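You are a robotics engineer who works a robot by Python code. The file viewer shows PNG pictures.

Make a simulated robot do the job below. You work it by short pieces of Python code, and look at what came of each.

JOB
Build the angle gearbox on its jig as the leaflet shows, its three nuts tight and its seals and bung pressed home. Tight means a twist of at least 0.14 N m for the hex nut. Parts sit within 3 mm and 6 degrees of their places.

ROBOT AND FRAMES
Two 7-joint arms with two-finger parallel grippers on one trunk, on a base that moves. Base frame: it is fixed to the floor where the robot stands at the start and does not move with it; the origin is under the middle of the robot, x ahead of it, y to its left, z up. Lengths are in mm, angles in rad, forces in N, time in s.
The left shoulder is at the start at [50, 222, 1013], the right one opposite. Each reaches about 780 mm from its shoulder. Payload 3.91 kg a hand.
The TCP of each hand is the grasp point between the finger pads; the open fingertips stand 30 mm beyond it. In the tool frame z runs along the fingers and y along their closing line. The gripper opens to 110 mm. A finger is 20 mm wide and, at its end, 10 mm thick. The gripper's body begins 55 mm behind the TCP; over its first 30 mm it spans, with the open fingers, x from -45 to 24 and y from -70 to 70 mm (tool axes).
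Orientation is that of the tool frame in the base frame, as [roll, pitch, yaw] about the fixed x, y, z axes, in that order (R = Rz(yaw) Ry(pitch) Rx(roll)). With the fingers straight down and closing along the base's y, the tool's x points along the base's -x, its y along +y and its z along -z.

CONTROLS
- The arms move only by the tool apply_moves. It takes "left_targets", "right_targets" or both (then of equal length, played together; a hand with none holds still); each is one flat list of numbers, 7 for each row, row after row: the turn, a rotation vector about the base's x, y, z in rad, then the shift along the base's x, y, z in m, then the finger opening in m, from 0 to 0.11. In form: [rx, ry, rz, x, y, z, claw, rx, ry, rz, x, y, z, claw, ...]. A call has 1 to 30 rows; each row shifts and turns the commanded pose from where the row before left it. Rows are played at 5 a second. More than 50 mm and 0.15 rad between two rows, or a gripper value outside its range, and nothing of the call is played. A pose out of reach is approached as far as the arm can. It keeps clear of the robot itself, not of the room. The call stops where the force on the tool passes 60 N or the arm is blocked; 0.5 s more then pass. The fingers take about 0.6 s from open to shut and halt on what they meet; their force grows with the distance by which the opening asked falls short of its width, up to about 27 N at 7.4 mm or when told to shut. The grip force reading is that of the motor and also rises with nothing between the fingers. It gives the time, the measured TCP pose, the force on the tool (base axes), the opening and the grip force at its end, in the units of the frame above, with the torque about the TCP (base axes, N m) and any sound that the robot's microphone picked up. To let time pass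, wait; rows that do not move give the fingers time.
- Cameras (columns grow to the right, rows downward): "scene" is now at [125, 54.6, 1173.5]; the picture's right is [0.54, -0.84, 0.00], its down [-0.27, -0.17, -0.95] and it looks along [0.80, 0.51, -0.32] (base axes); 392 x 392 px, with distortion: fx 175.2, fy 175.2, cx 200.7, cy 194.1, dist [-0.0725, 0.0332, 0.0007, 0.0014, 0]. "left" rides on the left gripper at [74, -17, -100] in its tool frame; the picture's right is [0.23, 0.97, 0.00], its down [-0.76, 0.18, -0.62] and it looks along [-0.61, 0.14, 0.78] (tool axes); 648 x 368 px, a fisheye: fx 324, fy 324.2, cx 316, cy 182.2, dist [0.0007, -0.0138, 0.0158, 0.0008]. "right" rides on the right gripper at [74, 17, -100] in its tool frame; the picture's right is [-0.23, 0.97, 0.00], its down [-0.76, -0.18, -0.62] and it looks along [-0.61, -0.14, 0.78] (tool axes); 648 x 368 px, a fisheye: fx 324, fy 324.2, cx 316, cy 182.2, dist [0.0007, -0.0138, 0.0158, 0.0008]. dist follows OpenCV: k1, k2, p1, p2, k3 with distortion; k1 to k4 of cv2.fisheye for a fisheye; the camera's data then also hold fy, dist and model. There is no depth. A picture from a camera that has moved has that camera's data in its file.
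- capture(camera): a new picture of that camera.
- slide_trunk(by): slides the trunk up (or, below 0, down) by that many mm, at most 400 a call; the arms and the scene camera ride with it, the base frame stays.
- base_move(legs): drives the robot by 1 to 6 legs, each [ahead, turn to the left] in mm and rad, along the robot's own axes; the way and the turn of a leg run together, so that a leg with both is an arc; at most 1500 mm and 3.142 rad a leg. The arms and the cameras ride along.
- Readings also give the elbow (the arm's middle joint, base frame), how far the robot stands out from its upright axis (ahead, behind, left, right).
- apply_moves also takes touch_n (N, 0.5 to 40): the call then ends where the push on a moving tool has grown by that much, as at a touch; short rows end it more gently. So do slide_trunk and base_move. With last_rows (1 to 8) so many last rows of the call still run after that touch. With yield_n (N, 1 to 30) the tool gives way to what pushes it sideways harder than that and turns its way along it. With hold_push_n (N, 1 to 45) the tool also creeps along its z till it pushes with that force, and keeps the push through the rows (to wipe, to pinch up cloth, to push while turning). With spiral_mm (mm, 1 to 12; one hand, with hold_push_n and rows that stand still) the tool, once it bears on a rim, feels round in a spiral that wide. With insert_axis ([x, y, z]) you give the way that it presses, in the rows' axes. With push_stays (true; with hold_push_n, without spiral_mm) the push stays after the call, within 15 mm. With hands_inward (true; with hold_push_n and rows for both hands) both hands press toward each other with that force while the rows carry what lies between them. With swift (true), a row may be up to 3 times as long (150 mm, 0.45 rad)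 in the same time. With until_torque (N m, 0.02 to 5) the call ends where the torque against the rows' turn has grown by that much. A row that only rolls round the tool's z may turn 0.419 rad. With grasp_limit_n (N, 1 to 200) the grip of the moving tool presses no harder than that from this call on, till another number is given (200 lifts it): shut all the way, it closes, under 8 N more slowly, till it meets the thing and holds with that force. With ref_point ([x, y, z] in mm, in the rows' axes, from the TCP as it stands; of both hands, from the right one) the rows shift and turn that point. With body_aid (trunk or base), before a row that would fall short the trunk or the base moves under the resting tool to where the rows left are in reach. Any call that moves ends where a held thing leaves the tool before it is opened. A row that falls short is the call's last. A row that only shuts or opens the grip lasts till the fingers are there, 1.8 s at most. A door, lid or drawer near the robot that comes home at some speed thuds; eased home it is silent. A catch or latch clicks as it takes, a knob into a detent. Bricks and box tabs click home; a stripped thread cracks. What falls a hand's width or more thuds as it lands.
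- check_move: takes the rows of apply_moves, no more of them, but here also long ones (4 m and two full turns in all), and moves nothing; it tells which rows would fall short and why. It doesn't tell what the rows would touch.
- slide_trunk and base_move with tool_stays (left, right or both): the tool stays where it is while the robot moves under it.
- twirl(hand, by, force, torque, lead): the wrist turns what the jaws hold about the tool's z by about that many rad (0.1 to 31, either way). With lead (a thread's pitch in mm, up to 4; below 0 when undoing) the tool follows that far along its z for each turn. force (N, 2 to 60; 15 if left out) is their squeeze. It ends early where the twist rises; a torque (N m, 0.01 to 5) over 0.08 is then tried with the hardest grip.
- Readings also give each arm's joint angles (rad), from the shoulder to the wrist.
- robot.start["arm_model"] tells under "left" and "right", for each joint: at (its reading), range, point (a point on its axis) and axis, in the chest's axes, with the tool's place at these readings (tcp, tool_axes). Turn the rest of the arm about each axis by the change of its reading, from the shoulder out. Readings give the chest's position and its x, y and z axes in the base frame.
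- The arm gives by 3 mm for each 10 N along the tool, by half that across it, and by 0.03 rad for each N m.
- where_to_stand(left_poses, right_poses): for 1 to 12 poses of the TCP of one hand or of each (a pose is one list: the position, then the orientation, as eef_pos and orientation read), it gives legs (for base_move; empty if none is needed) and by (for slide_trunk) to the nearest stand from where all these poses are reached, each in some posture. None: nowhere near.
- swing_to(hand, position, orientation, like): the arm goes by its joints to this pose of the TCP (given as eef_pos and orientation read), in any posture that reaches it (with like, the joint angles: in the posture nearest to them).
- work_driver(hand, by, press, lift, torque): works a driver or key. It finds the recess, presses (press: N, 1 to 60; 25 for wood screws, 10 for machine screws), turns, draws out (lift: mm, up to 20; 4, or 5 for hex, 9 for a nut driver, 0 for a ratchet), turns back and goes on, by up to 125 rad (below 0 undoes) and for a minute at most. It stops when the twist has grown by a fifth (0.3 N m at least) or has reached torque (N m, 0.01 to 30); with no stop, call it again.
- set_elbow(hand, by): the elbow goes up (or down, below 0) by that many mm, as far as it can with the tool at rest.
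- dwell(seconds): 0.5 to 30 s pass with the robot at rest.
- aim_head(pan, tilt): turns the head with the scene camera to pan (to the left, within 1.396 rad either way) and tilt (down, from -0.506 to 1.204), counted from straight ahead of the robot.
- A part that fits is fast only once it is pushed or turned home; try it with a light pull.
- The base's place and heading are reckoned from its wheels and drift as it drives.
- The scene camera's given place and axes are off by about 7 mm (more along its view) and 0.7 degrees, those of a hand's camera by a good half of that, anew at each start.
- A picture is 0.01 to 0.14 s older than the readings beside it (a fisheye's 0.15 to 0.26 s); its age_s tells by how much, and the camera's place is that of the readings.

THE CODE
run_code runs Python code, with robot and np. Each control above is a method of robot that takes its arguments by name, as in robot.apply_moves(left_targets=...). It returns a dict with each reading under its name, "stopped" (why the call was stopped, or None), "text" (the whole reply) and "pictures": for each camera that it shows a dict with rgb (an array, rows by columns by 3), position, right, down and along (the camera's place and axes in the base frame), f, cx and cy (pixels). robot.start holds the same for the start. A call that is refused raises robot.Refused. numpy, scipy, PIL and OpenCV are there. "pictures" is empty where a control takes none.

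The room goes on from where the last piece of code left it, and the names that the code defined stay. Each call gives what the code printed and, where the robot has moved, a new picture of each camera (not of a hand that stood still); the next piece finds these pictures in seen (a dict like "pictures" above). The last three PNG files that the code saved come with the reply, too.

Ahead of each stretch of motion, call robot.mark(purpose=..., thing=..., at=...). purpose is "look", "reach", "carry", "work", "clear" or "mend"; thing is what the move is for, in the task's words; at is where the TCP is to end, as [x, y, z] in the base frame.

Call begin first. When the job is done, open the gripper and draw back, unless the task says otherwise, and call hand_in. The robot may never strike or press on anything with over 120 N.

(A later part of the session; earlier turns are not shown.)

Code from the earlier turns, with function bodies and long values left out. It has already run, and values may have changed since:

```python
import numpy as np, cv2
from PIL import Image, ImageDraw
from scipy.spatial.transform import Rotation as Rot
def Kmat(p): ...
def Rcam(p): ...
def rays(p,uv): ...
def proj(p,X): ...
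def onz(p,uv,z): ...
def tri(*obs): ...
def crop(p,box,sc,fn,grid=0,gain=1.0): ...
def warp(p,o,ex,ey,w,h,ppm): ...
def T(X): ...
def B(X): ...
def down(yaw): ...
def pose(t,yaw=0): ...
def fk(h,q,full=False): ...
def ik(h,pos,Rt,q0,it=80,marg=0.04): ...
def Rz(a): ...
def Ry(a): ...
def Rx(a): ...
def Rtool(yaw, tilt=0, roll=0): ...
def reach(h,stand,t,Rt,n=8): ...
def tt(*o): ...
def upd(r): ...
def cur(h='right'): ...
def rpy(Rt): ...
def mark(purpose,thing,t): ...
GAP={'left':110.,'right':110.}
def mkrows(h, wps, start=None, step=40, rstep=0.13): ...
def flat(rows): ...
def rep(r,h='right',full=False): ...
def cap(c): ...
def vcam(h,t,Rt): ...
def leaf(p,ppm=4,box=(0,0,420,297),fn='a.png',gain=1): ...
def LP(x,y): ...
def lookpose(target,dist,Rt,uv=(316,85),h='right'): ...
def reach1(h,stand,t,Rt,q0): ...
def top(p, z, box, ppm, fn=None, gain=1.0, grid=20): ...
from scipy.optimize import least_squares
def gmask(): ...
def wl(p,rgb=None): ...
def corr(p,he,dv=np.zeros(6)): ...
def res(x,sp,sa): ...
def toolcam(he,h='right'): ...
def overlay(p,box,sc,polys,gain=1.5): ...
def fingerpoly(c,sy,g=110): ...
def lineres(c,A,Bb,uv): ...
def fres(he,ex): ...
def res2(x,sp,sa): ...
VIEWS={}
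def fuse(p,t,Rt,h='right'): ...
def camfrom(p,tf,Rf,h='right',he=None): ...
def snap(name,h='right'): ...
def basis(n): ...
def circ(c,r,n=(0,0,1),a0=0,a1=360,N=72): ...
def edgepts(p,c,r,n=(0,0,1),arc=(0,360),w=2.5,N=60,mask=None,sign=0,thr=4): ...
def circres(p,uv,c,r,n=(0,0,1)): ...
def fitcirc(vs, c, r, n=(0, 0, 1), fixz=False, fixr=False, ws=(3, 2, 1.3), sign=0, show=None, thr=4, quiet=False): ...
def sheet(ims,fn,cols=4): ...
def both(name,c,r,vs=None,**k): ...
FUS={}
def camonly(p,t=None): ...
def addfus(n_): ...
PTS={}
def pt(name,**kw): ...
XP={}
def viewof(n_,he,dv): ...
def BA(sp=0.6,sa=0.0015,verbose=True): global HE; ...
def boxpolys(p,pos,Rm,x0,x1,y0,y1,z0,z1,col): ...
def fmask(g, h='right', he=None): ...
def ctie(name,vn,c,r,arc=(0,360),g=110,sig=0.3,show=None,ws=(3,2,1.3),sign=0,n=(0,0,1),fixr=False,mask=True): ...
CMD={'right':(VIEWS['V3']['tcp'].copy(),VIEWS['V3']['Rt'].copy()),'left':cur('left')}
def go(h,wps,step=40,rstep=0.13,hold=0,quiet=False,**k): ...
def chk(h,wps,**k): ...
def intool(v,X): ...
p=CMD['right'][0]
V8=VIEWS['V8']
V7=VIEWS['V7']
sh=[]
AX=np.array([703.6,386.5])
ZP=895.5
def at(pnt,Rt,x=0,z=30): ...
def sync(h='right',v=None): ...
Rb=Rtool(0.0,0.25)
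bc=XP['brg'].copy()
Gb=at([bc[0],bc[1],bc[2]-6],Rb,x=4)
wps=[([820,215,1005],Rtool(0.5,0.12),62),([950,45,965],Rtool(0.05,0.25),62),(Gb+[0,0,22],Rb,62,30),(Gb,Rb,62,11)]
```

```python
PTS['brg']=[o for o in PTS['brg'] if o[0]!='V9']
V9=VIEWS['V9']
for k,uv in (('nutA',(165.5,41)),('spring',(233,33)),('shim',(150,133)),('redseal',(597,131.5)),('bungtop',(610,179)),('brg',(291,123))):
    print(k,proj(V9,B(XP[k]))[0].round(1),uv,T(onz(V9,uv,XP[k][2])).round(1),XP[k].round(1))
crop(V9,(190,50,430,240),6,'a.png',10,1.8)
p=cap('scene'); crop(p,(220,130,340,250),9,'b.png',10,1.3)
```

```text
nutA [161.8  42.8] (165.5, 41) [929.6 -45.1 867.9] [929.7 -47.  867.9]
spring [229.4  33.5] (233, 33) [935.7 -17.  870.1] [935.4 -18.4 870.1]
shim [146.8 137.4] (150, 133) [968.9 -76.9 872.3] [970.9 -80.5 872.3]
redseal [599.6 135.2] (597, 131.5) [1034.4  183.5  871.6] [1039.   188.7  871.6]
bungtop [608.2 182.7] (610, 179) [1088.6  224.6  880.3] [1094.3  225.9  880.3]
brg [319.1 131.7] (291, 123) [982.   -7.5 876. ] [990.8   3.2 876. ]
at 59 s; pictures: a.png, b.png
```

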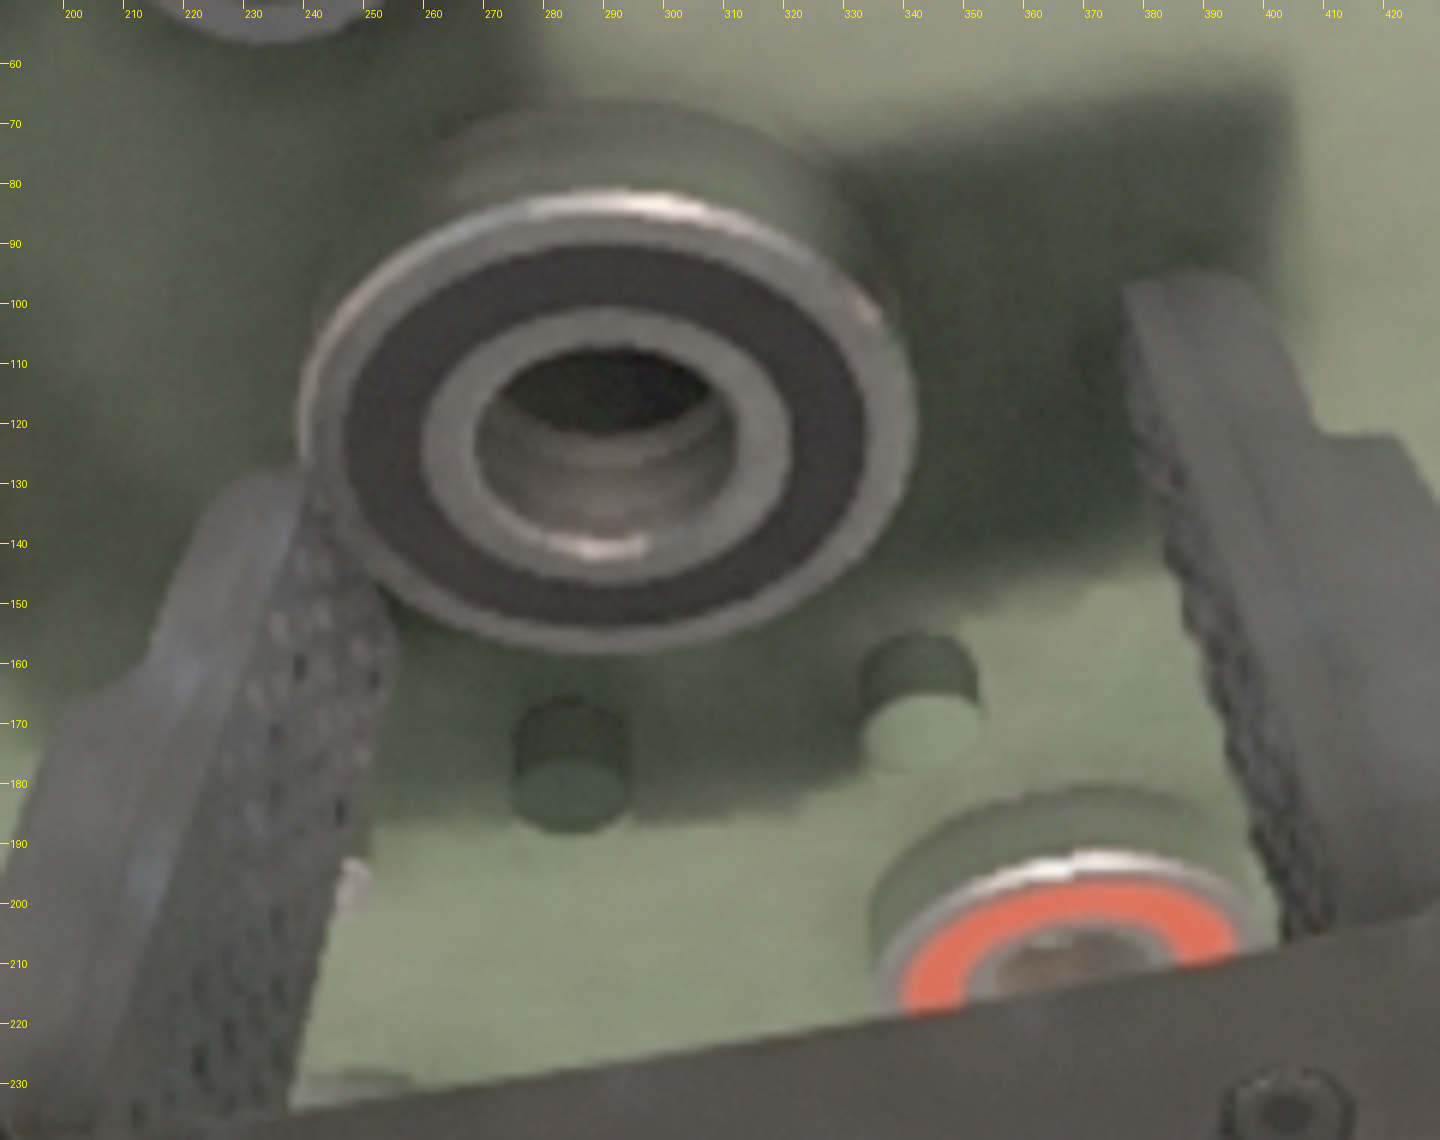

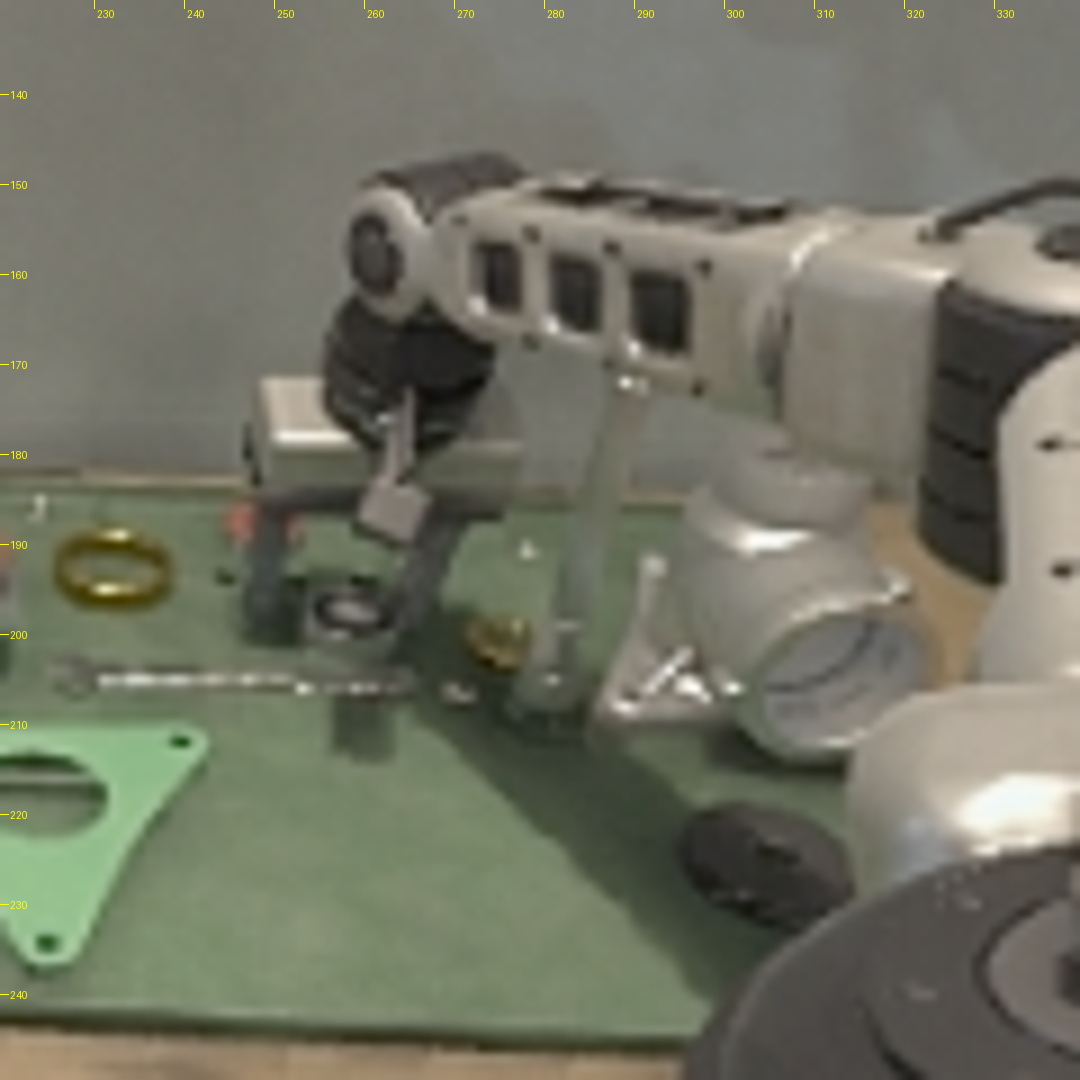

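```python
r=upd(robot.dwell(seconds=0.5)); rep(r); print(cur()[0]-CMD['right'][0])
V10=snap('V10'); addfus('V10')
for k,uv in (('nutA',(165.5,41)),('spring',(233,33)),('shim',(150,133)),('redseal',(597,131.5)),('bungtop',(610,179)),('brg',(291,123))):
    print(k,proj(V10,B(XP[k]))[0].round(1),uv)
sheet([crop(V9,(100,0,430,240),2.5,None,10,1.5),crop(V10,(100,0,430,240),2.5,None,10,1.5)],'a.png')
```

```text
[59.0] right pos [986.8  -0.2 898.8] z [ 0.25  -0.005 -0.968] y [ 0.004  1.    -0.004] F [-1.  -3.4  0.9] Tq [-0.1   0.04 -0.02] gap 62.7 grip 1.8 stop None
   q [1.08, 1.52, -1.309, 0.979, 1.578, -1.14, 0.394] elbow [ 666.  -80. 1140.] right_mean force: [0.67, -3.34, 0.74]
[-0.39  -3.426 -1.231]
nutA [161.1  43.2] (165.5, 41)
spring [228.7  34. ] (233, 33)
shim [146.3 137.7] (150, 133)
redseal [599.2 135.4] (597, 131.5)
bungtop [607.8 182.7] (610, 179)
brg [318.5 132. ] (291, 123)
at 59 s; pictures: scene, a.png
```

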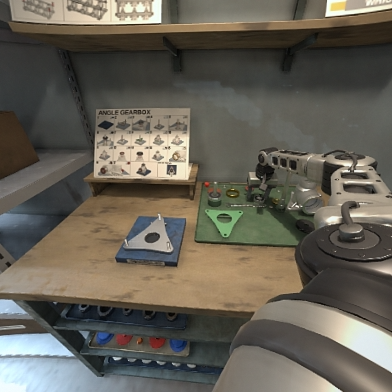

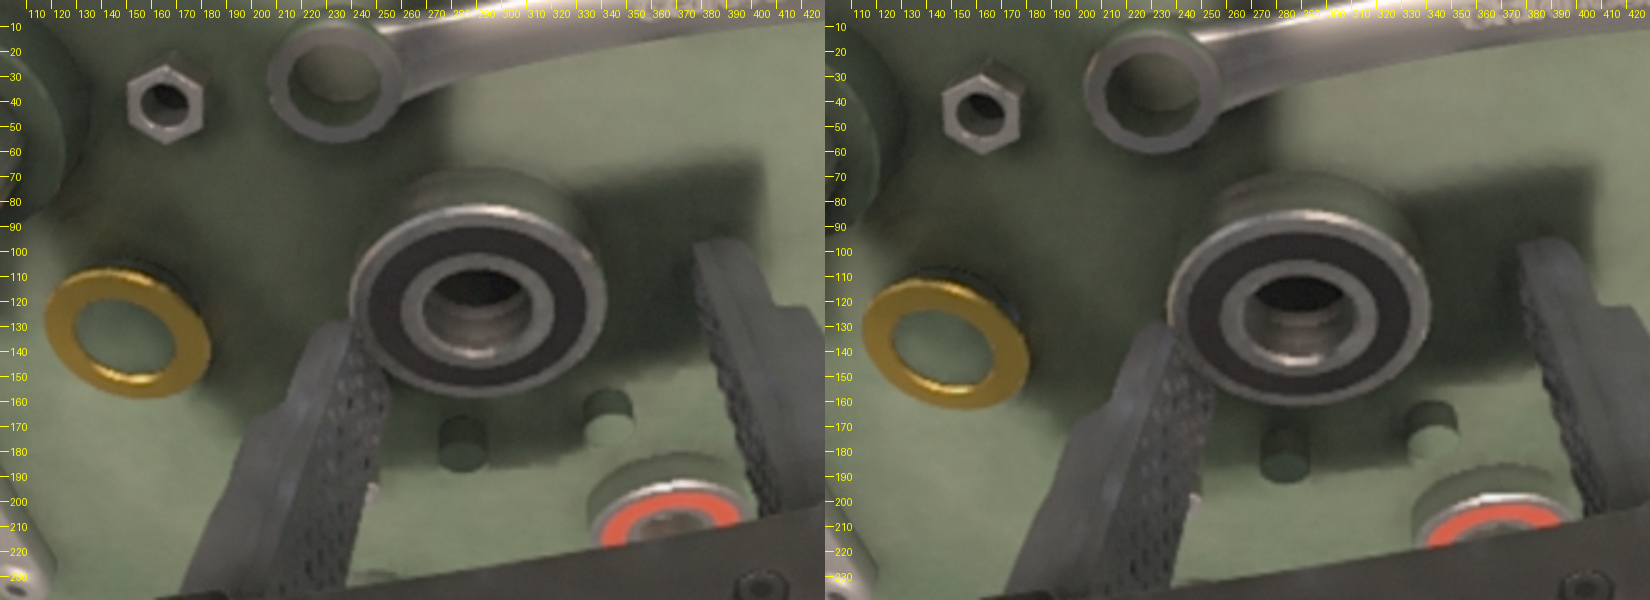

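```python
del FUS['V9']
sh=[]
c,rr=fitcirc([(V10,(0,360),fmask(62))],[983,-9,876],20,fixz=True,show=sh,sign=1,ws=(4,2,1.3))
c2,rr=fitcirc([(V10,(0,360),fmask(62))],c,20,fixr=True,show=sh,sign=1)
c3,rr=fitcirc([(V10,(0,360),fmask(62))],c,14,fixz=True,show=sh,sign=-1)
print(intool(V10,c))
ctie('shim','V10',XP['shim'],18,g=62,show=sh,sign=-1)
sheet(sh,'a.png')
```

```text
circle [984.63  -8.98 876.  ] dia 40.36 n [50] med res 0.12
  circle [983.77  -8.72 876.96] dia 40.00 n [50] med res 0.11
  circle [984.63  -8.95 876.  ] dia 28.24 n [60] med res 0.11
[ 7.421 -9.148 21.516]
shim V10 [972.2 -81.3 872.3] dia 37.34
at 59 s; pictures: a.png
```

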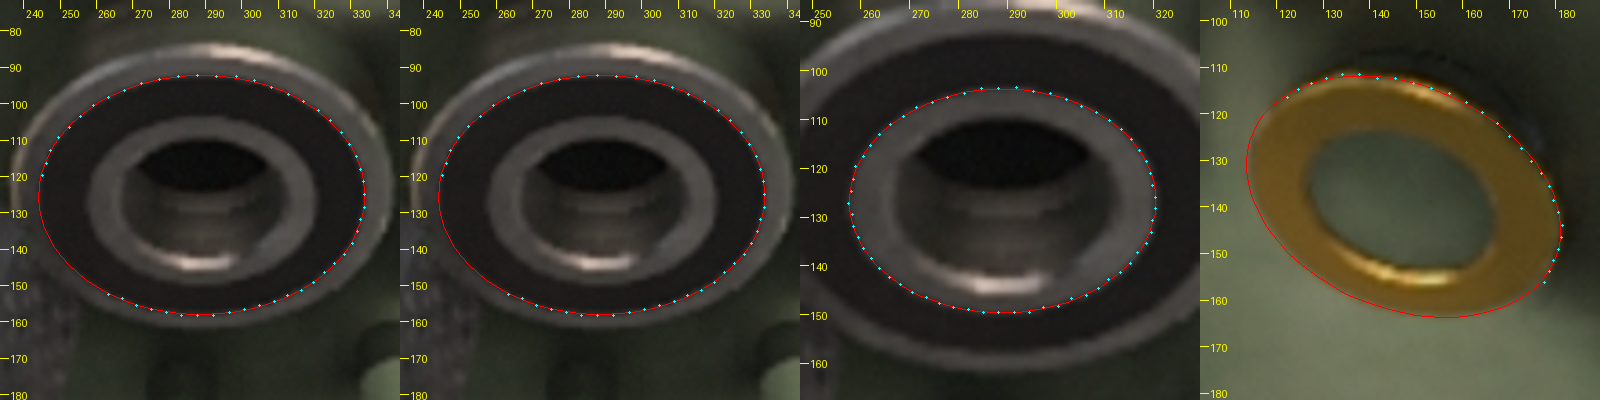

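```python
def plan(h,wps,start,vmax=42,acc=11,wmax=0.135,vend=5):
    # smooth timing along a polyline; wps: (pos,R,gap[,speed mm/row])
    p,Rm=start; g=GAP[h]; segs=[]
    for w in wps:
        p2=p if w[0] is None else np.array(w[0],float); R2=Rm if w[1] is None else w[1]; g2=g if w[2] is None else w[2]
        rv=Rot.from_matrix(R2@Rm.T).as_rotvec(); d=p2-p; L=max(np.linalg.norm(d),np.linalg.norm(rv)*vmax/wmax,1e-6)
        if L<0.05: L=max(abs(g2-g)*0.3,0.05)
        segs.append((p,d,Rm,rv,g,g2,L,min(w[3],vmax) if len(w)>3 else vmax)); p,Rm,g=p2,R2,g2
    S_=np.r_[0,np.cumsum([s_[6] for s_ in segs])]; N=max(50,int(S_[-1]*2)); ss=np.linspace(0,S_[-1],N+1); ds=ss[1]
    idx=np.clip(np.searchsorted(S_,ss,'right')-1,0,len(segs)-1); v=np.array([segs[i][7] for i in idx],float)
    for i in range(1,len(segs)):
        a,b=segs[i-1][1]/segs[i-1][6],segs[i][1]/segs[i][6]; k=int(round(S_[i]/ds)); v[k]=min(v[k],max(6,1.3*acc/max(np.linalg.norm(a-b),1e-3)))
    v[0]=min(v[0],8); v[-1]=min(v[-1],vend)
    for k in range(N): v[k+1]=min(v[k+1],np.sqrt(v[k]**2+2*acc*1.3*ds))
    for k in range(N,0,-1): v[k-1]=min(v[k-1],np.sqrt(v[k]**2+2*acc*ds))
    tt_=np.r_[0,np.cumsum(ds/((v[1:]+v[:-1])/2))]; n=max(1,int(np.ceil(tt_[-1]-1e-6)))
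    out=[]
    for s1 in np.interp(np.linspace(0,tt_[-1],n+1)[1:],tt_,ss):
        i=int(np.clip(np.searchsorted(S_,s1-1e-9,'right')-1,0,len(segs)-1)); sg=segs[i]; f=min(1,(s1-S_[i])/sg[6])
        out.append((sg[0]+f*sg[1],Rot.from_rotvec(f*sg[3]).as_matrix()@sg[2],sg[4]+f*(sg[5]-sg[4]),1e3))
    return out
def mv(h,wps,hold=2,vmax=42,acc=11,check=True,**k):
    if check and not chk(h,wps): raise RuntimeError('out of reach')
    return go(h,plan(h,wps,CMD[h],vmax,acc),rstep=0.149,hold=hold,**k)
def grip(h='right',g=0,hold=0,**k): return go(h,[(None,None,g)],hold=hold,**k)
Gb=at([984.3,-8.9,870.3],Rb,x=4)
mark('mend','grey bearing',Gb)
r=mv('right',[(Gb,Rb,62,6)],hold=1)
mark('reach','grey bearing',Gb)
r=grip()
if 42<r['right_finger_gap']<49:
    Rp=Rtool(0.6,0.25); Hb=at([AX[0],AX[1],ZP+8+22],Rp,x=4)
    mark('carry','grey bearing',Hb)
    r=mv('right',[(Gb+[0,0,30],None,None,15),([900,80,965],Rtool(0.15,0.25),None),(Hb+[15,-25,18],Rp,None),(Hb,Rp,None,15)],hold=2)
    V11=snap('V11'); crop(V11,(150,0,500,260),4,'a.png',10,1.3)
```

```text
[60.1] right pos [980.6  -9.  900.6] z [ 0.246  0.    -0.969] y [0.001 1.    0.001] F [-0.3  1.3  0.7] Tq [-0.03  0.01  0.  ] gap 62.1 grip 0.1 stop None
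   q [1.063, 1.562, -1.314, 1.012, 1.609, -1.122, 0.386] elbow [ 666.  -90. 1143.] right joints allow a turn about the tool's z of: [2.618, -3.316]
   meas-cmd [-0.2 -0.1  0.2] [ 1.  1. -1.]
[61.1] right pos [980.6  -8.9 900.7] z [ 0.247  0.007 -0.969] y [0.001 1.    0.007] F [-0.4  0.5  0.1] Tq [ 0.04  0.02 -0.02] gap 45.4 grip 27.0 stop None
   q [1.063, 1.562, -1.314, 1.011, 1.616, -1.121, 0.38] elbow [ 663.  -91. 1143.] right_mean force: [0.11, 0.12, -0.17] | right joints allow a turn about the tool's z of: [2.618, -3.316]
   meas-cmd [-0.1 -0.   0.3] [ 7. -0. -1.]
[65.2] right pos [699.7 384.2 956.2] z [ 0.204  0.141 -0.969] y [-0.567  0.824  0.001] F [-0.5 -0.9 -1.3] Tq [-0.01 -0.01  0.  ] gap 45.4 grip 27.2 stop None
   q [1.239, 0.958, -1.19, 1.89, 1.19, -1.634, 1.175] elbow [ 707.   76. 1098.] right_mean force: [-0.26, 0.43, -1.58] | right joints allow a turn about the tool's z of: [1.92, -4.189]
   meas-cmd [-1.  -0.3  0.6] [ 1. -0.  3.]
at 65 s; pictures: scene, right, a.png
```

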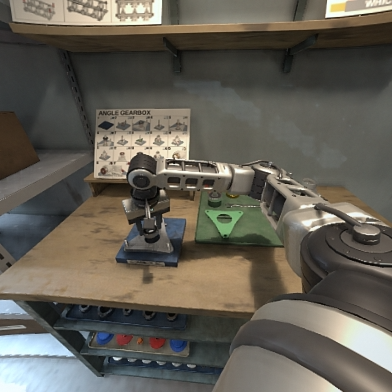

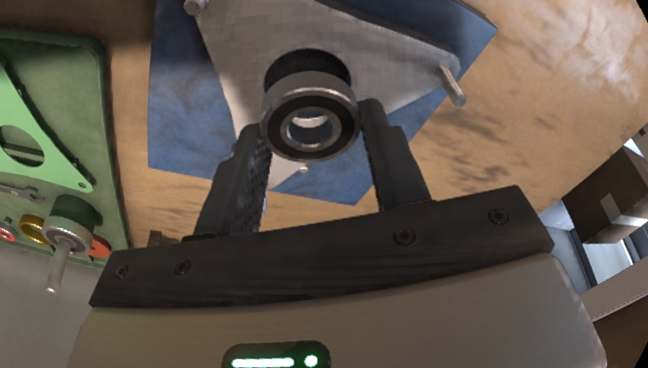

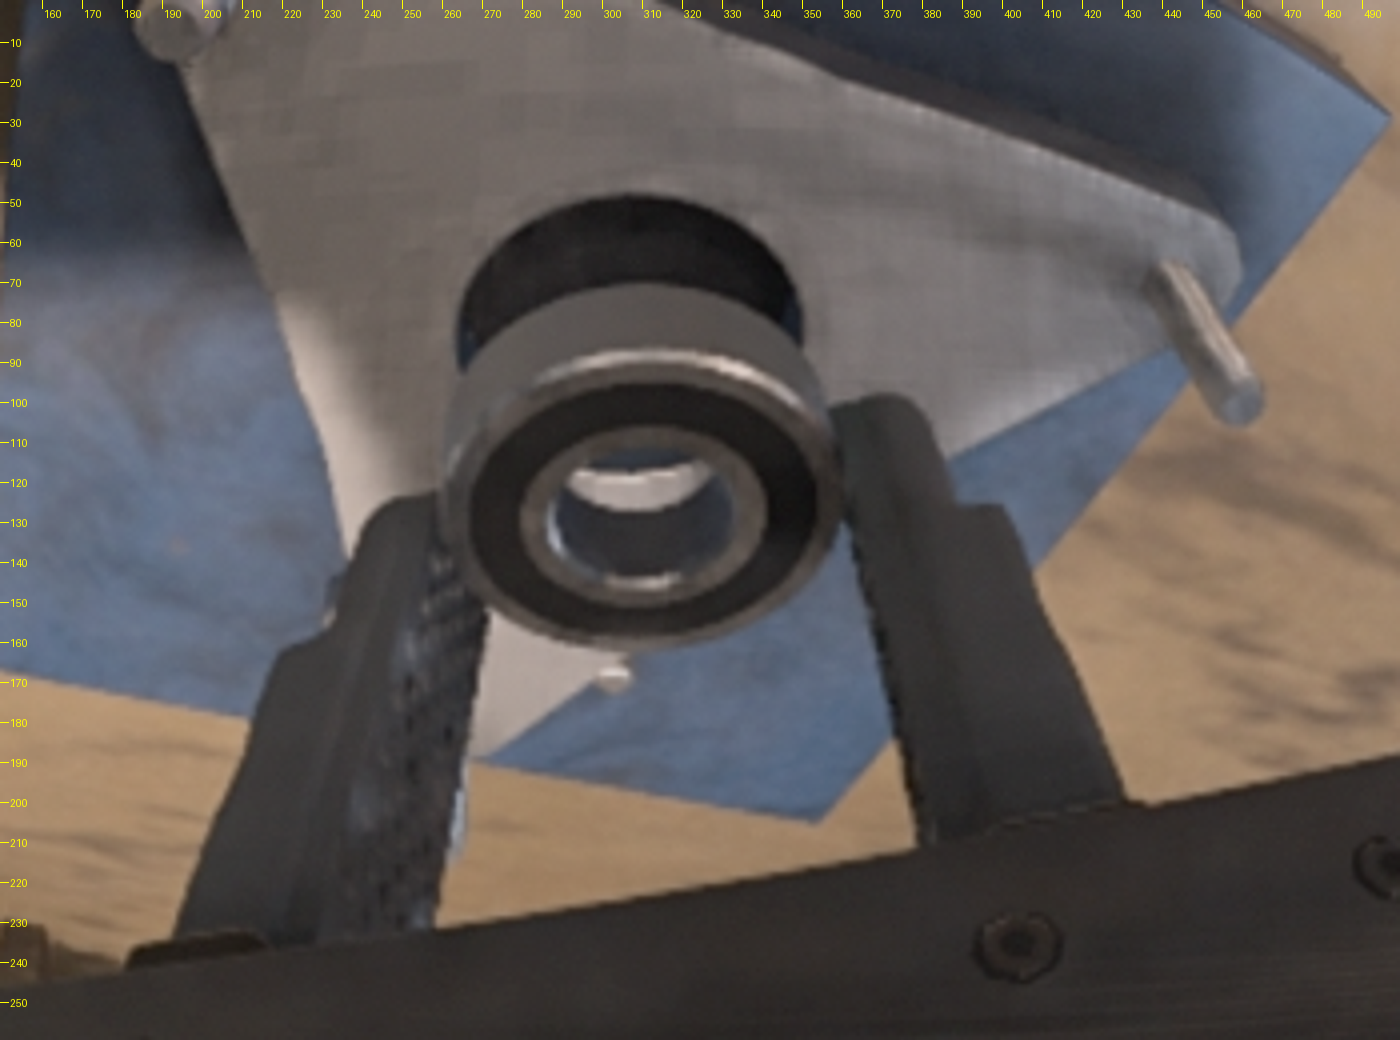

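```python
def fitpose(v,c,rs,n=(0,0,1),mask=None,ws=(3,2,1.3),show=None,freer=False,thr=4,freen=True):
    # coaxial circles rs=[(r,dz,arc,sign)], free centre and axis
    c=np.array(c,float); n=np.array(n,float); n/=np.linalg.norm(n); k=1.0
    for w in ws:
        a,b=basis(n); E=[edgepts(v,c+n*q[1],q[0]*k,n,q[2],w,mask=mask,sign=q[3],thr=thr,N=90) for q in rs]
        def un(x):
            nn=n+(x[3]*a+x[4]*b)*freen; return c+x[:3],nn/np.linalg.norm(nn)
        def fn(x):
            cc,nn=un(x); return np.r_[np.concatenate([circres(v,e,cc+nn*q[1],q[0],nn) for q,e in zip(rs,E) if len(e)]),x*1e-3]
        f=least_squares(fn,np.zeros(5),loss='cauchy',f_scale=0.3,x_scale=[1,1,1,.02,.02]); c,n=un(f.x)
    print('  pose',c.round(2),n.round(3),[len(e) for e in E],'res %.2f'%np.median(np.abs(f.fun)))
    if show is not None:
        uvs=[proj(v,B(circ(c+n*q[1],q[0],n,*q[2]))) for q in rs]; uv=np.concatenate(uvs); m=(uv.max(0)+uv.min(0))/2; h=int(np.abs(uv-m).max()+10); box=(int(m[0])-h,int(m[1])-h,int(m[0])+h,int(m[1])+h)
        sc=600/(2*h); im=overlay(v,box,sc,[(u,'red') for u in uvs],1.3); d=ImageDraw.Draw(im)
        for e in E:
            for x,y in e: X=(x-box[0]+.5)*sc;Y=(y-box[1]+.5)*sc; d.ellipse([X-1,Y-1,X+1,Y+1],fill='cyan')
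        show.append(im)
    return c,n
sh=[]
c0=T(onz(V11,(310,128),931.5))
cb,nb=fitpose(V11,c0,[(20.1,0,(0,360),1),(14.05,0,(0,360),-1)],show=sh)
print(intool(V11,cb))
for z in (895.5,):
    ch,rh=fitcirc([(V11,(140,290))],[703.6,386.5,z],23.6,fixz=True,fixr=True,show=sh)
print('studs',T(onz(V11,(456.5,99.7),924.2)),T(onz(V11,(192,7),924.2)), 'jig corners',T(onz(V11,[(497,28.7),(353.7,205.3),(148,166.5)],883)))
sheet(sh,'a.png')
```

```text
pose [702.47 386.41 932.81] [-0.005  0.008  1.   ] [90, 90] res 0.11
[ 2.925 -0.348 23.905]
  circle [703.95 386.81 895.5 ] dia 47.20 n [60] med res 0.15
studs [665.839 450.031 924.2  ] [662.029 323.966 924.2  ] jig corners [[629.66  477.532 883.   ]
 [820.244 475.452 883.   ]
 [818.046 295.359 883.   ]]
at 65 s; pictures: a.png
```

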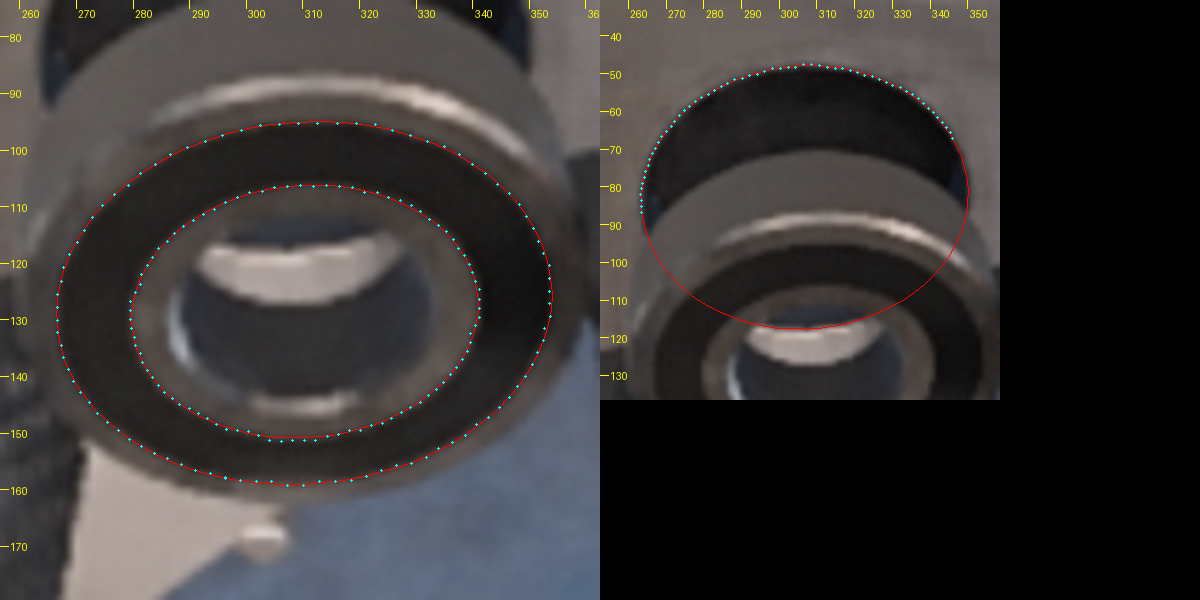

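```python
p=CMD['right'][0]+[1.4,0.4,0]
mark('carry','grey bearing',p+[0,0,-29])
r=mv('right',[(p+[0,0,-19],None,None,10)],hold=0,quiet=True)
r=go('right',[(p+[0,0,-31],None,None,2.5)],touch_n=6,hold=2)
print(V11['tcp'][2]-cur()[0][2])
```

```text
[68.0] right pos [702.  384.  928.9] z [ 0.204  0.141 -0.969] y [-0.567  0.824  0.001] F [-0.5 -0.1  1.2] Tq [-0.04 -0.02  0.01] gap 45.4 grip 26.5 stop stopped in row 6 (right hand): the force on the tool changed by as much as was asked; the commanded pose now lies on the row's line, as far along as the tool got
   q [1.183, 0.956, -1.211, 1.876, 1.14, -1.574, 1.171] elbow [ 705.   74. 1087.] right joints allow a turn about the tool's z of: [1.92, -4.189] | stopped in row 6 (right hand): the force on the tool changed by as much as was asked; the commanded pose now lies on the row's line, as far along as the tool got
   meas-cmd [0. 0. 0.] [0. 0. 0.]
27.796997318798617
at 68 s; pictures: scene, right
```

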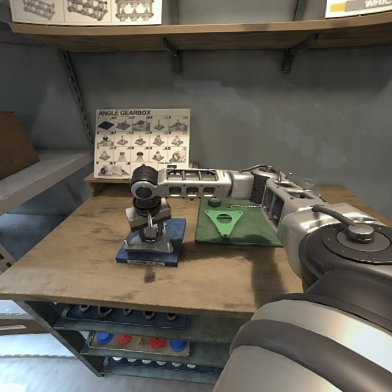

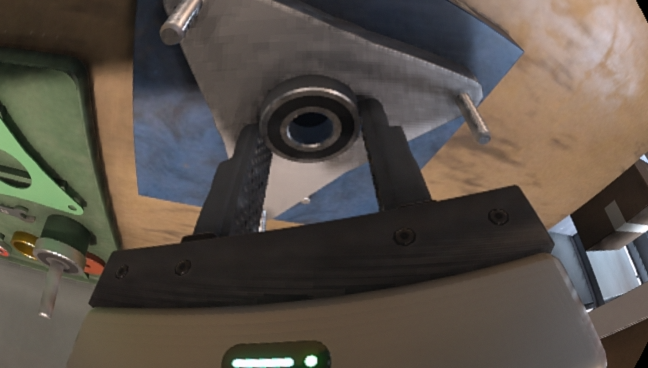

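```python
mark('clear','grey bearing',cur()[0])
r=grip(g=54,hold=3)
V12=snap('V12'); sh=[]
crop(V12,(200,30,420,200),5,'b.png',10,1.3)
for z in (905,896):
    c,n=fitpose(V12,[703.7,386.6,z],[(20.1,0,(0,360),1),(14.05,0,(0,360),-1)],show=sh)
sheet(sh,'a.png')
```

```text
[69.2] right pos [702.  383.9 929. ] z [ 0.206  0.139 -0.969] y [-0.566  0.824 -0.002] F [0.5 0.  0.2] Tq [-0.   -0.03 -0.03] gap 54.2 grip 0.1 stop None
   q [1.183, 0.956, -1.211, 1.876, 1.141, -1.574, 1.171] elbow [ 705.   74. 1087.] right_mean force: [-0.05, 0.1, 0.14] | right joints allow a turn about the tool's z of: [1.92, -4.189]
   meas-cmd [-0.  -0.1  0.1] [-2. -1. -1.]
  pose [705.95 387.57 904.26] [0.004 0.046 0.999] [9, 24] res 0.29
  pose [704.69 385.67 895.31] [-0.002  0.003  1.   ] [90, 90] res 0.11
at 69 s; pictures: scene, right, b.png, a.png
```

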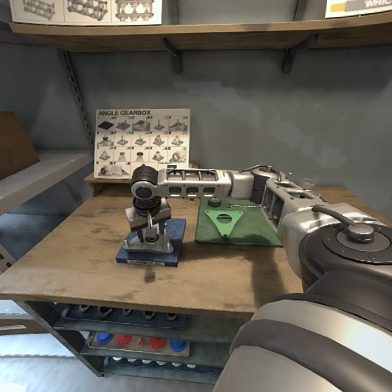

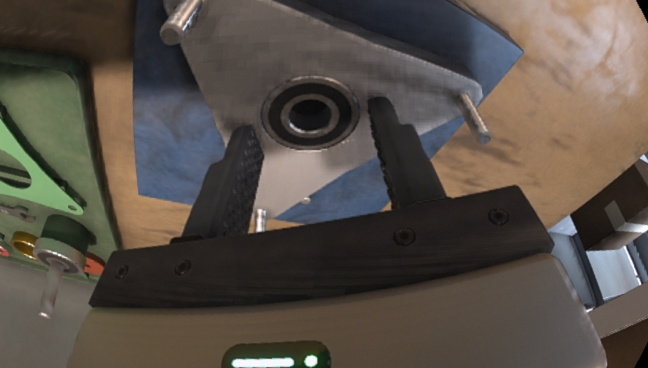

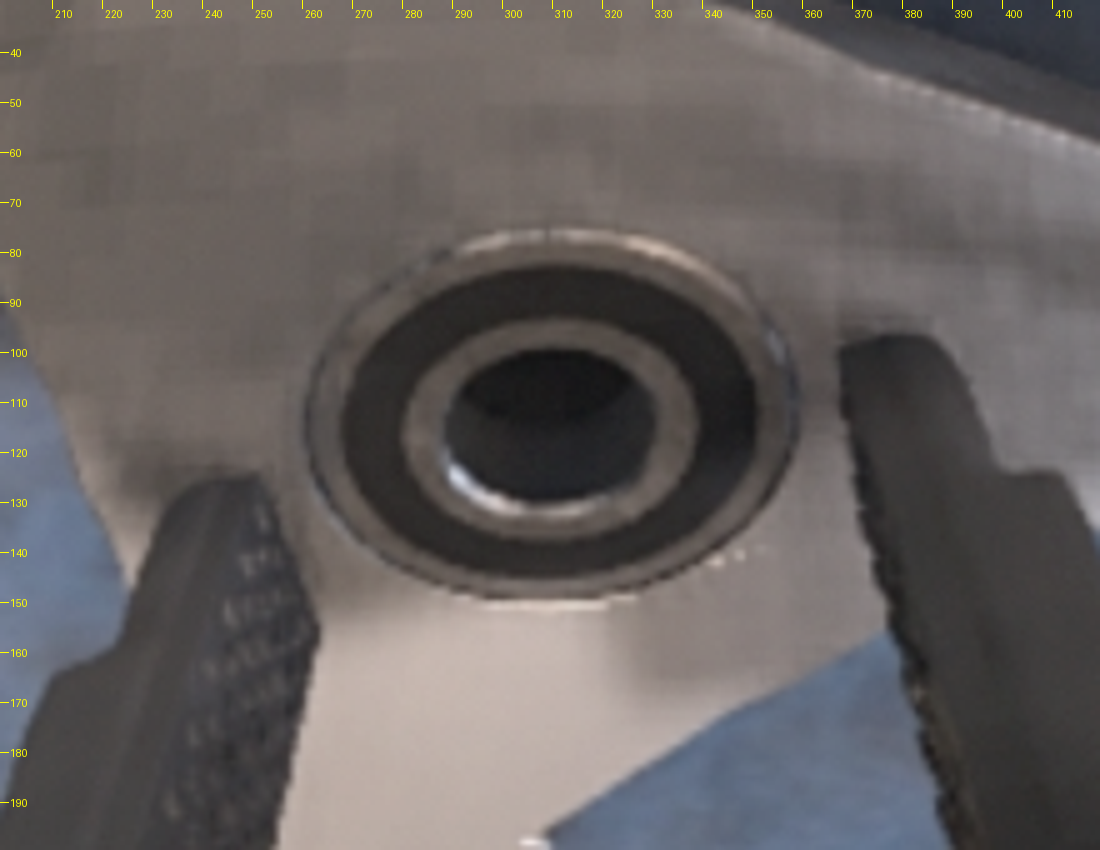

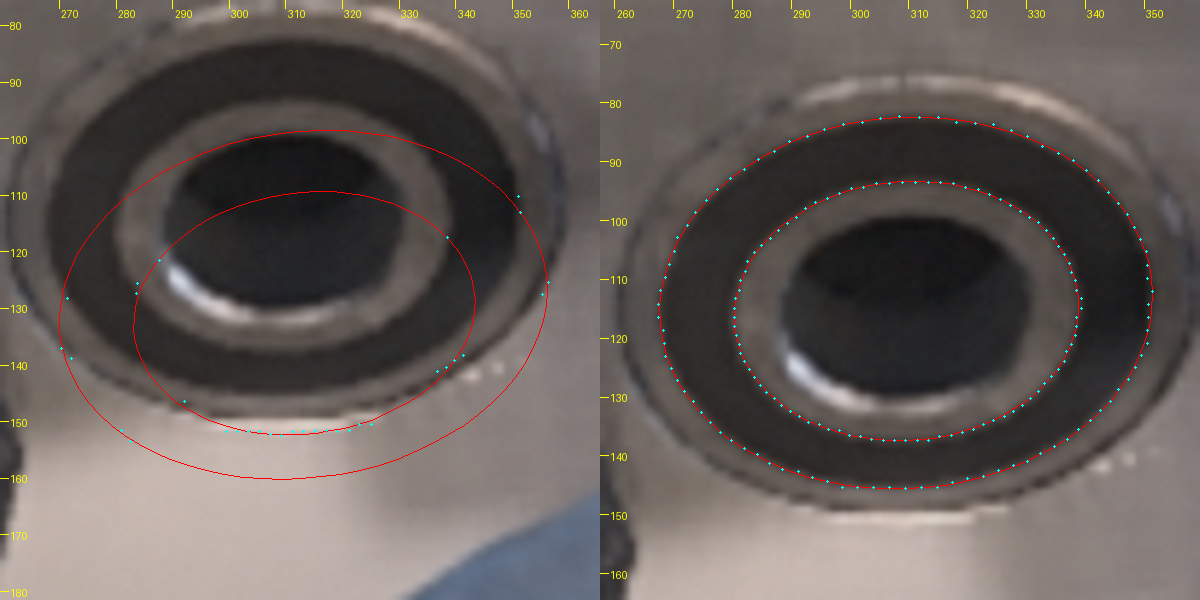

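```python
addfus('V11'); addfus('V12')
pt('nutA',V10=(162.2,44.3)); pt('spring',V10=(229.8,36.7))
PTS['brgJ']=[('V12',proj(V12,B(c))[0],0.2)]
ctie('brgJ','V8',[703.6,386.5,895.5],23.6,g=62); ctie('brgJ','V11',[703.95,386.8,895.5],23.6,arc=(140,290),mask=False,fixr=True)
pt('jigBR',V11=(148,166.5)); pt('jigFL',V11=(497,28.7))
BA(verbose=False); print({k:XP[k].round(1) for k in('brgJ','jigBR','jigFL','shim','nutA')})
V10,V5,V1=VIEWS['V10'],VIEWS['V5'],VIEWS['V1']
def cyl(v,c,prof):
    # silhouettes and rims for an upright profile [(r,z0,z1)]
    o=T(v['position']); d=np.r_[c[:2]-o[:2],0]; D=np.linalg.norm(d); d/=D; s_=np.array([-d[1],d[0],0]); pl=[]
    for r,z0,z1 in prof:
        for z in(z0,z1): pl.append((proj(v,B(circ([c[0],c[1],z],r))),'red'))
        for sg in(-1,1):
            e=np.r_[c[:2],0]+sg*s_*r*np.sqrt(1-r*r/D/D)-d*r*r/D; pl.append((proj(v,B([e+[0,0,z] for z in np.linspace(z0,z1,12)])),'cyan'))
    return pl
sc_=np.array([916,-80]); prof=[(20,862,874),(13,874,890),(7.5,912,1035)]
sheet([overlay(V10,(0,0,200,280),3.5,cyl(V10,sc_,prof),1.5),overlay(V1,(0,60,140,240),5.3,cyl(V1,sc_,prof),1.3)],'a.png')
overlay(V5,(370,130,470,220),9,cyl(V5,sc_,prof),1.8).save('b.png')
```

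```text
brgJ V8 [703.7 386.7 895.5] dia 47.28
brgJ V11 [704.  386.8 895.5] dia 47.20
HE [ 1.58  2.8  -4.27] [-3.4 -2.6  4.5] sd [0.21 0.35 0.39 1.4  1.07 0.93] ex [-0.37 -0.56  0.74] rms 0.38
{'brgJ': array([703.4, 386. , 896.6]), 'jigBR': array([817. , 295.4, 883.8]), 'jigFL': array([629.4, 475.5, 884.8]), 'shim': array([970.8, -80.1, 873.1]), 'nutA': array([929.7, -46.7, 868.1])}
at 69 s; pictures: a.png, b.png
```

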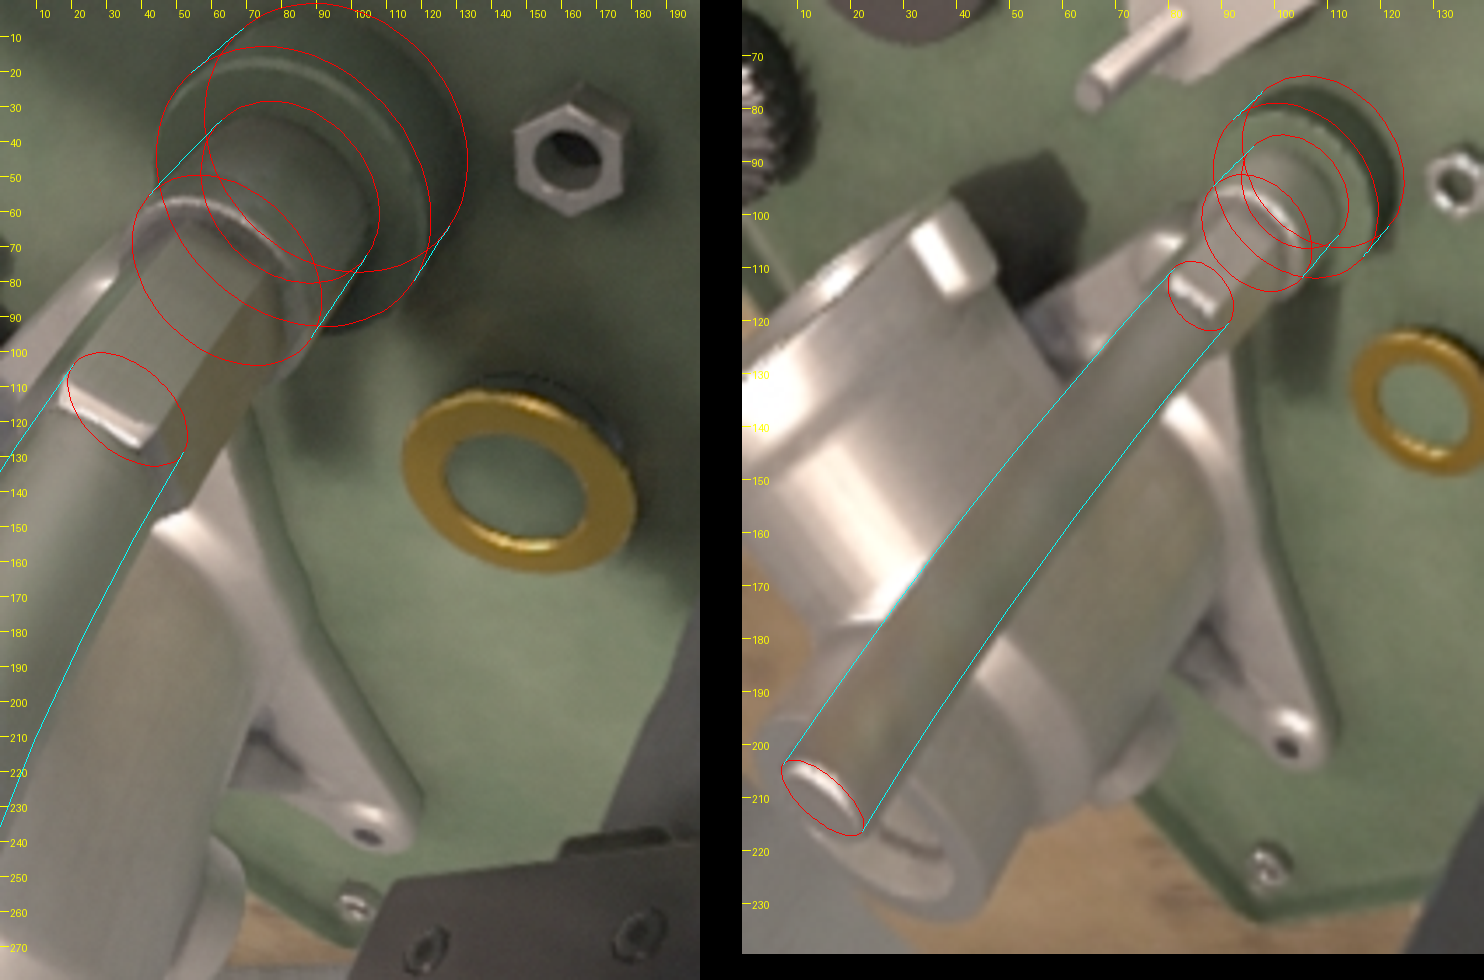

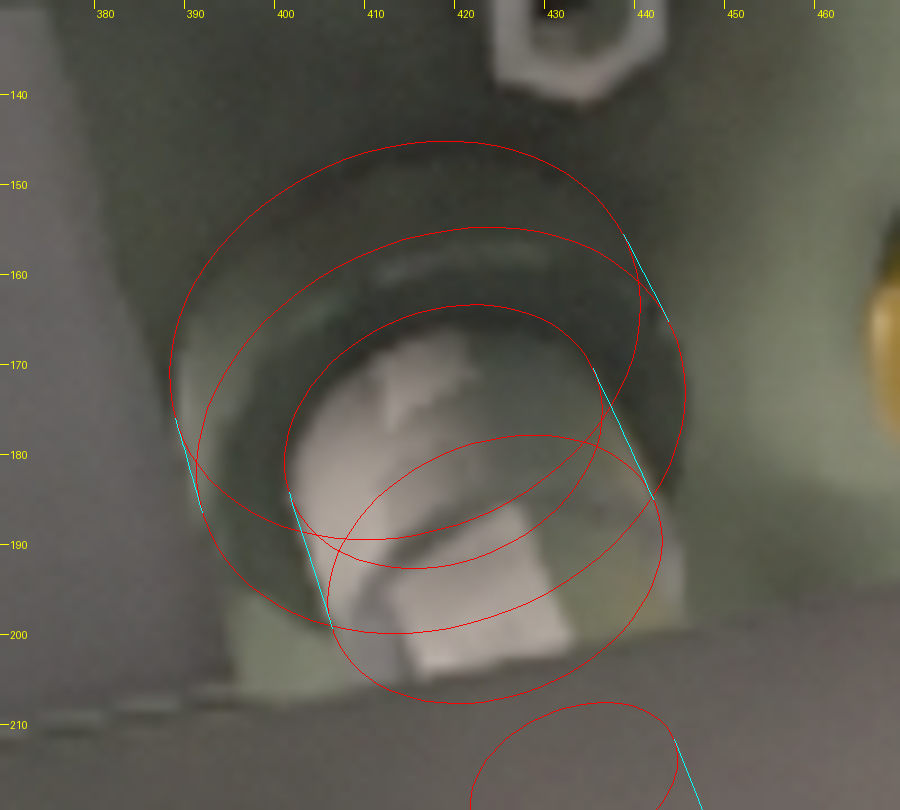

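```python
sync('right',VIEWS['V12'])
Rs=Rtool(-0.3); Gs=np.array([916,-80,1005.]); dd=np.array([np.cos(-.3),np.sin(-.3),0])
mark('reach','shaft',Gs)
r=mv('right',[(CMD['right'][0]+[0,0,40],None,None),([790,130,1020],Rtool(0.0),50),(Gs-55*dd+[0,0,10],Rs,50),(Gs,Rs,44,14)],hold=2)
V13=snap('V13'); addfus('V13')
prof=[(20,862,876),(13,877,895),(7.5,919,1035)]
overlay(V13,(180,0,480,260),4,cyl(V13,sc_,prof),1.3).save('a.png')
```

```text
[73.6] right pos [ 915.9  -79.  1002.6] z [ 0.003  0.002 -1.   ] y [0.295 0.956 0.003] F [ 0.1 -0.7  0.3] Tq [0.   0.03 0.02] gap 43.4 grip 0.0 stop None
   q [1.115, 1.749, -1.087, 1.045, 1.623, -1.637, 0.532] elbow [ 633. -127. 1172.] right_mean force: [0.28, 0.34, 0.14] | right joints allow a turn about the tool's z of: [2.443, -3.491]
   meas-cmd [-0.1  1.  -2.4] [ 2. -3.  1.]
at 74 s; pictures: scene, right, a.png
```

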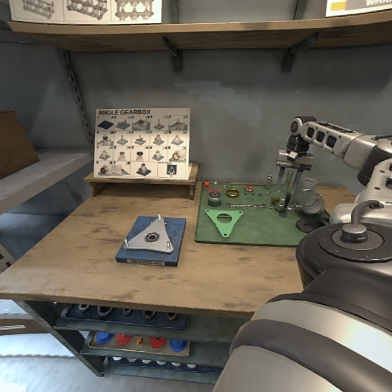

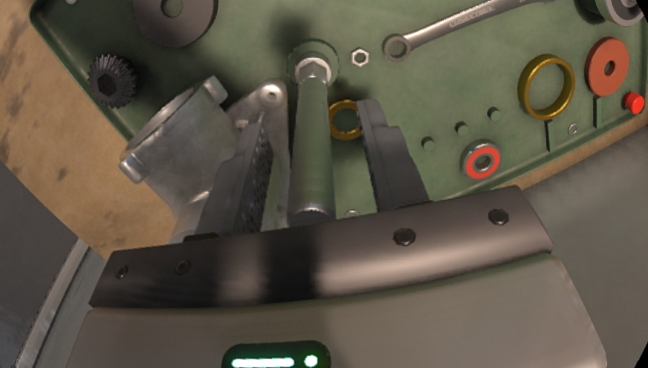

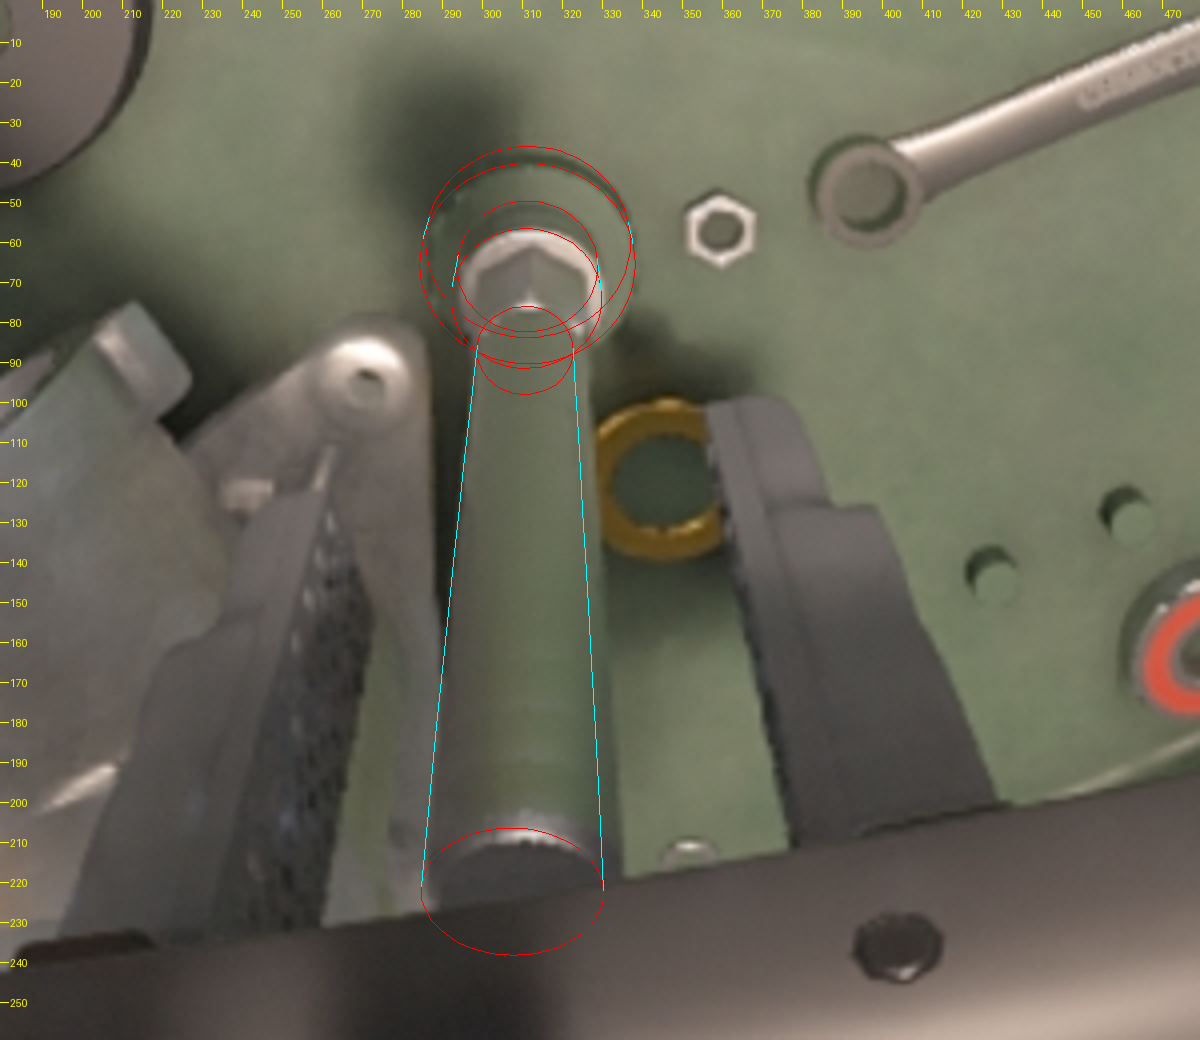

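```python
r=grip(hold=1); V14=snap('V14')
z0=V14['tcp'][2]; sync('right',V14); G=CMD['right'][0].copy()
Rp=Rtool(0.55); Hs=np.array([703.8,386.1,z0+48])
mark('carry','shaft',Hs-[0,0,29])
r=mv('right',[(G+[0,0,22],None,None,8),(G+[-8,12,52],None,None),([760,270,z0+58],Rtool(0.45),None),(Hs,Rp,None,25)],hold=3)
V15=snap('V15'); addfus('V15'); crop(V15,(230,0,400,130),8,'a.png',10,1.3)
```

```text
[74.4] right pos [ 915.7  -79.5 1002.6] z [ 0.004 -0.001 -1.   ] y [0.293 0.956 0.001] F [ 0.1 -0.7  0.8] Tq [-0.04 -0.02  0.02] gap 16.4 grip 26.0 stop None
   q [1.115, 1.751, -1.087, 1.047, 1.621, -1.637, 0.534] elbow [ 632. -129. 1172.] right_mean force: [0.25, -0.35, 0.22] | right joints allow a turn about the tool's z of: [2.443, -3.491]
   meas-cmd [-0.3  0.5 -2.4] [-1. -4.  3.]
[79.3] right pos [ 703.6  386.8 1052.3] z [-0.005  0.002 -1.   ] y [-0.518  0.855  0.005] F [-0.  -0.6 -3.2] Tq [ 0.01 -0.01  0.  ] gap 16.4 grip 27.0 stop None
   q [1.613, 0.873, -1.33, 1.607, 1.614, -1.841, 1.115] elbow [ 709.  107. 1166.] right_mean force: [-0.16, 0.26, -3.82] | right joints allow a turn about the tool's z of: [1.92, -4.014]
   meas-cmd [-0.2  0.7  1.1] [ 2.  5. -5.]
at 79 s; pictures: scene, right, a.png
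```

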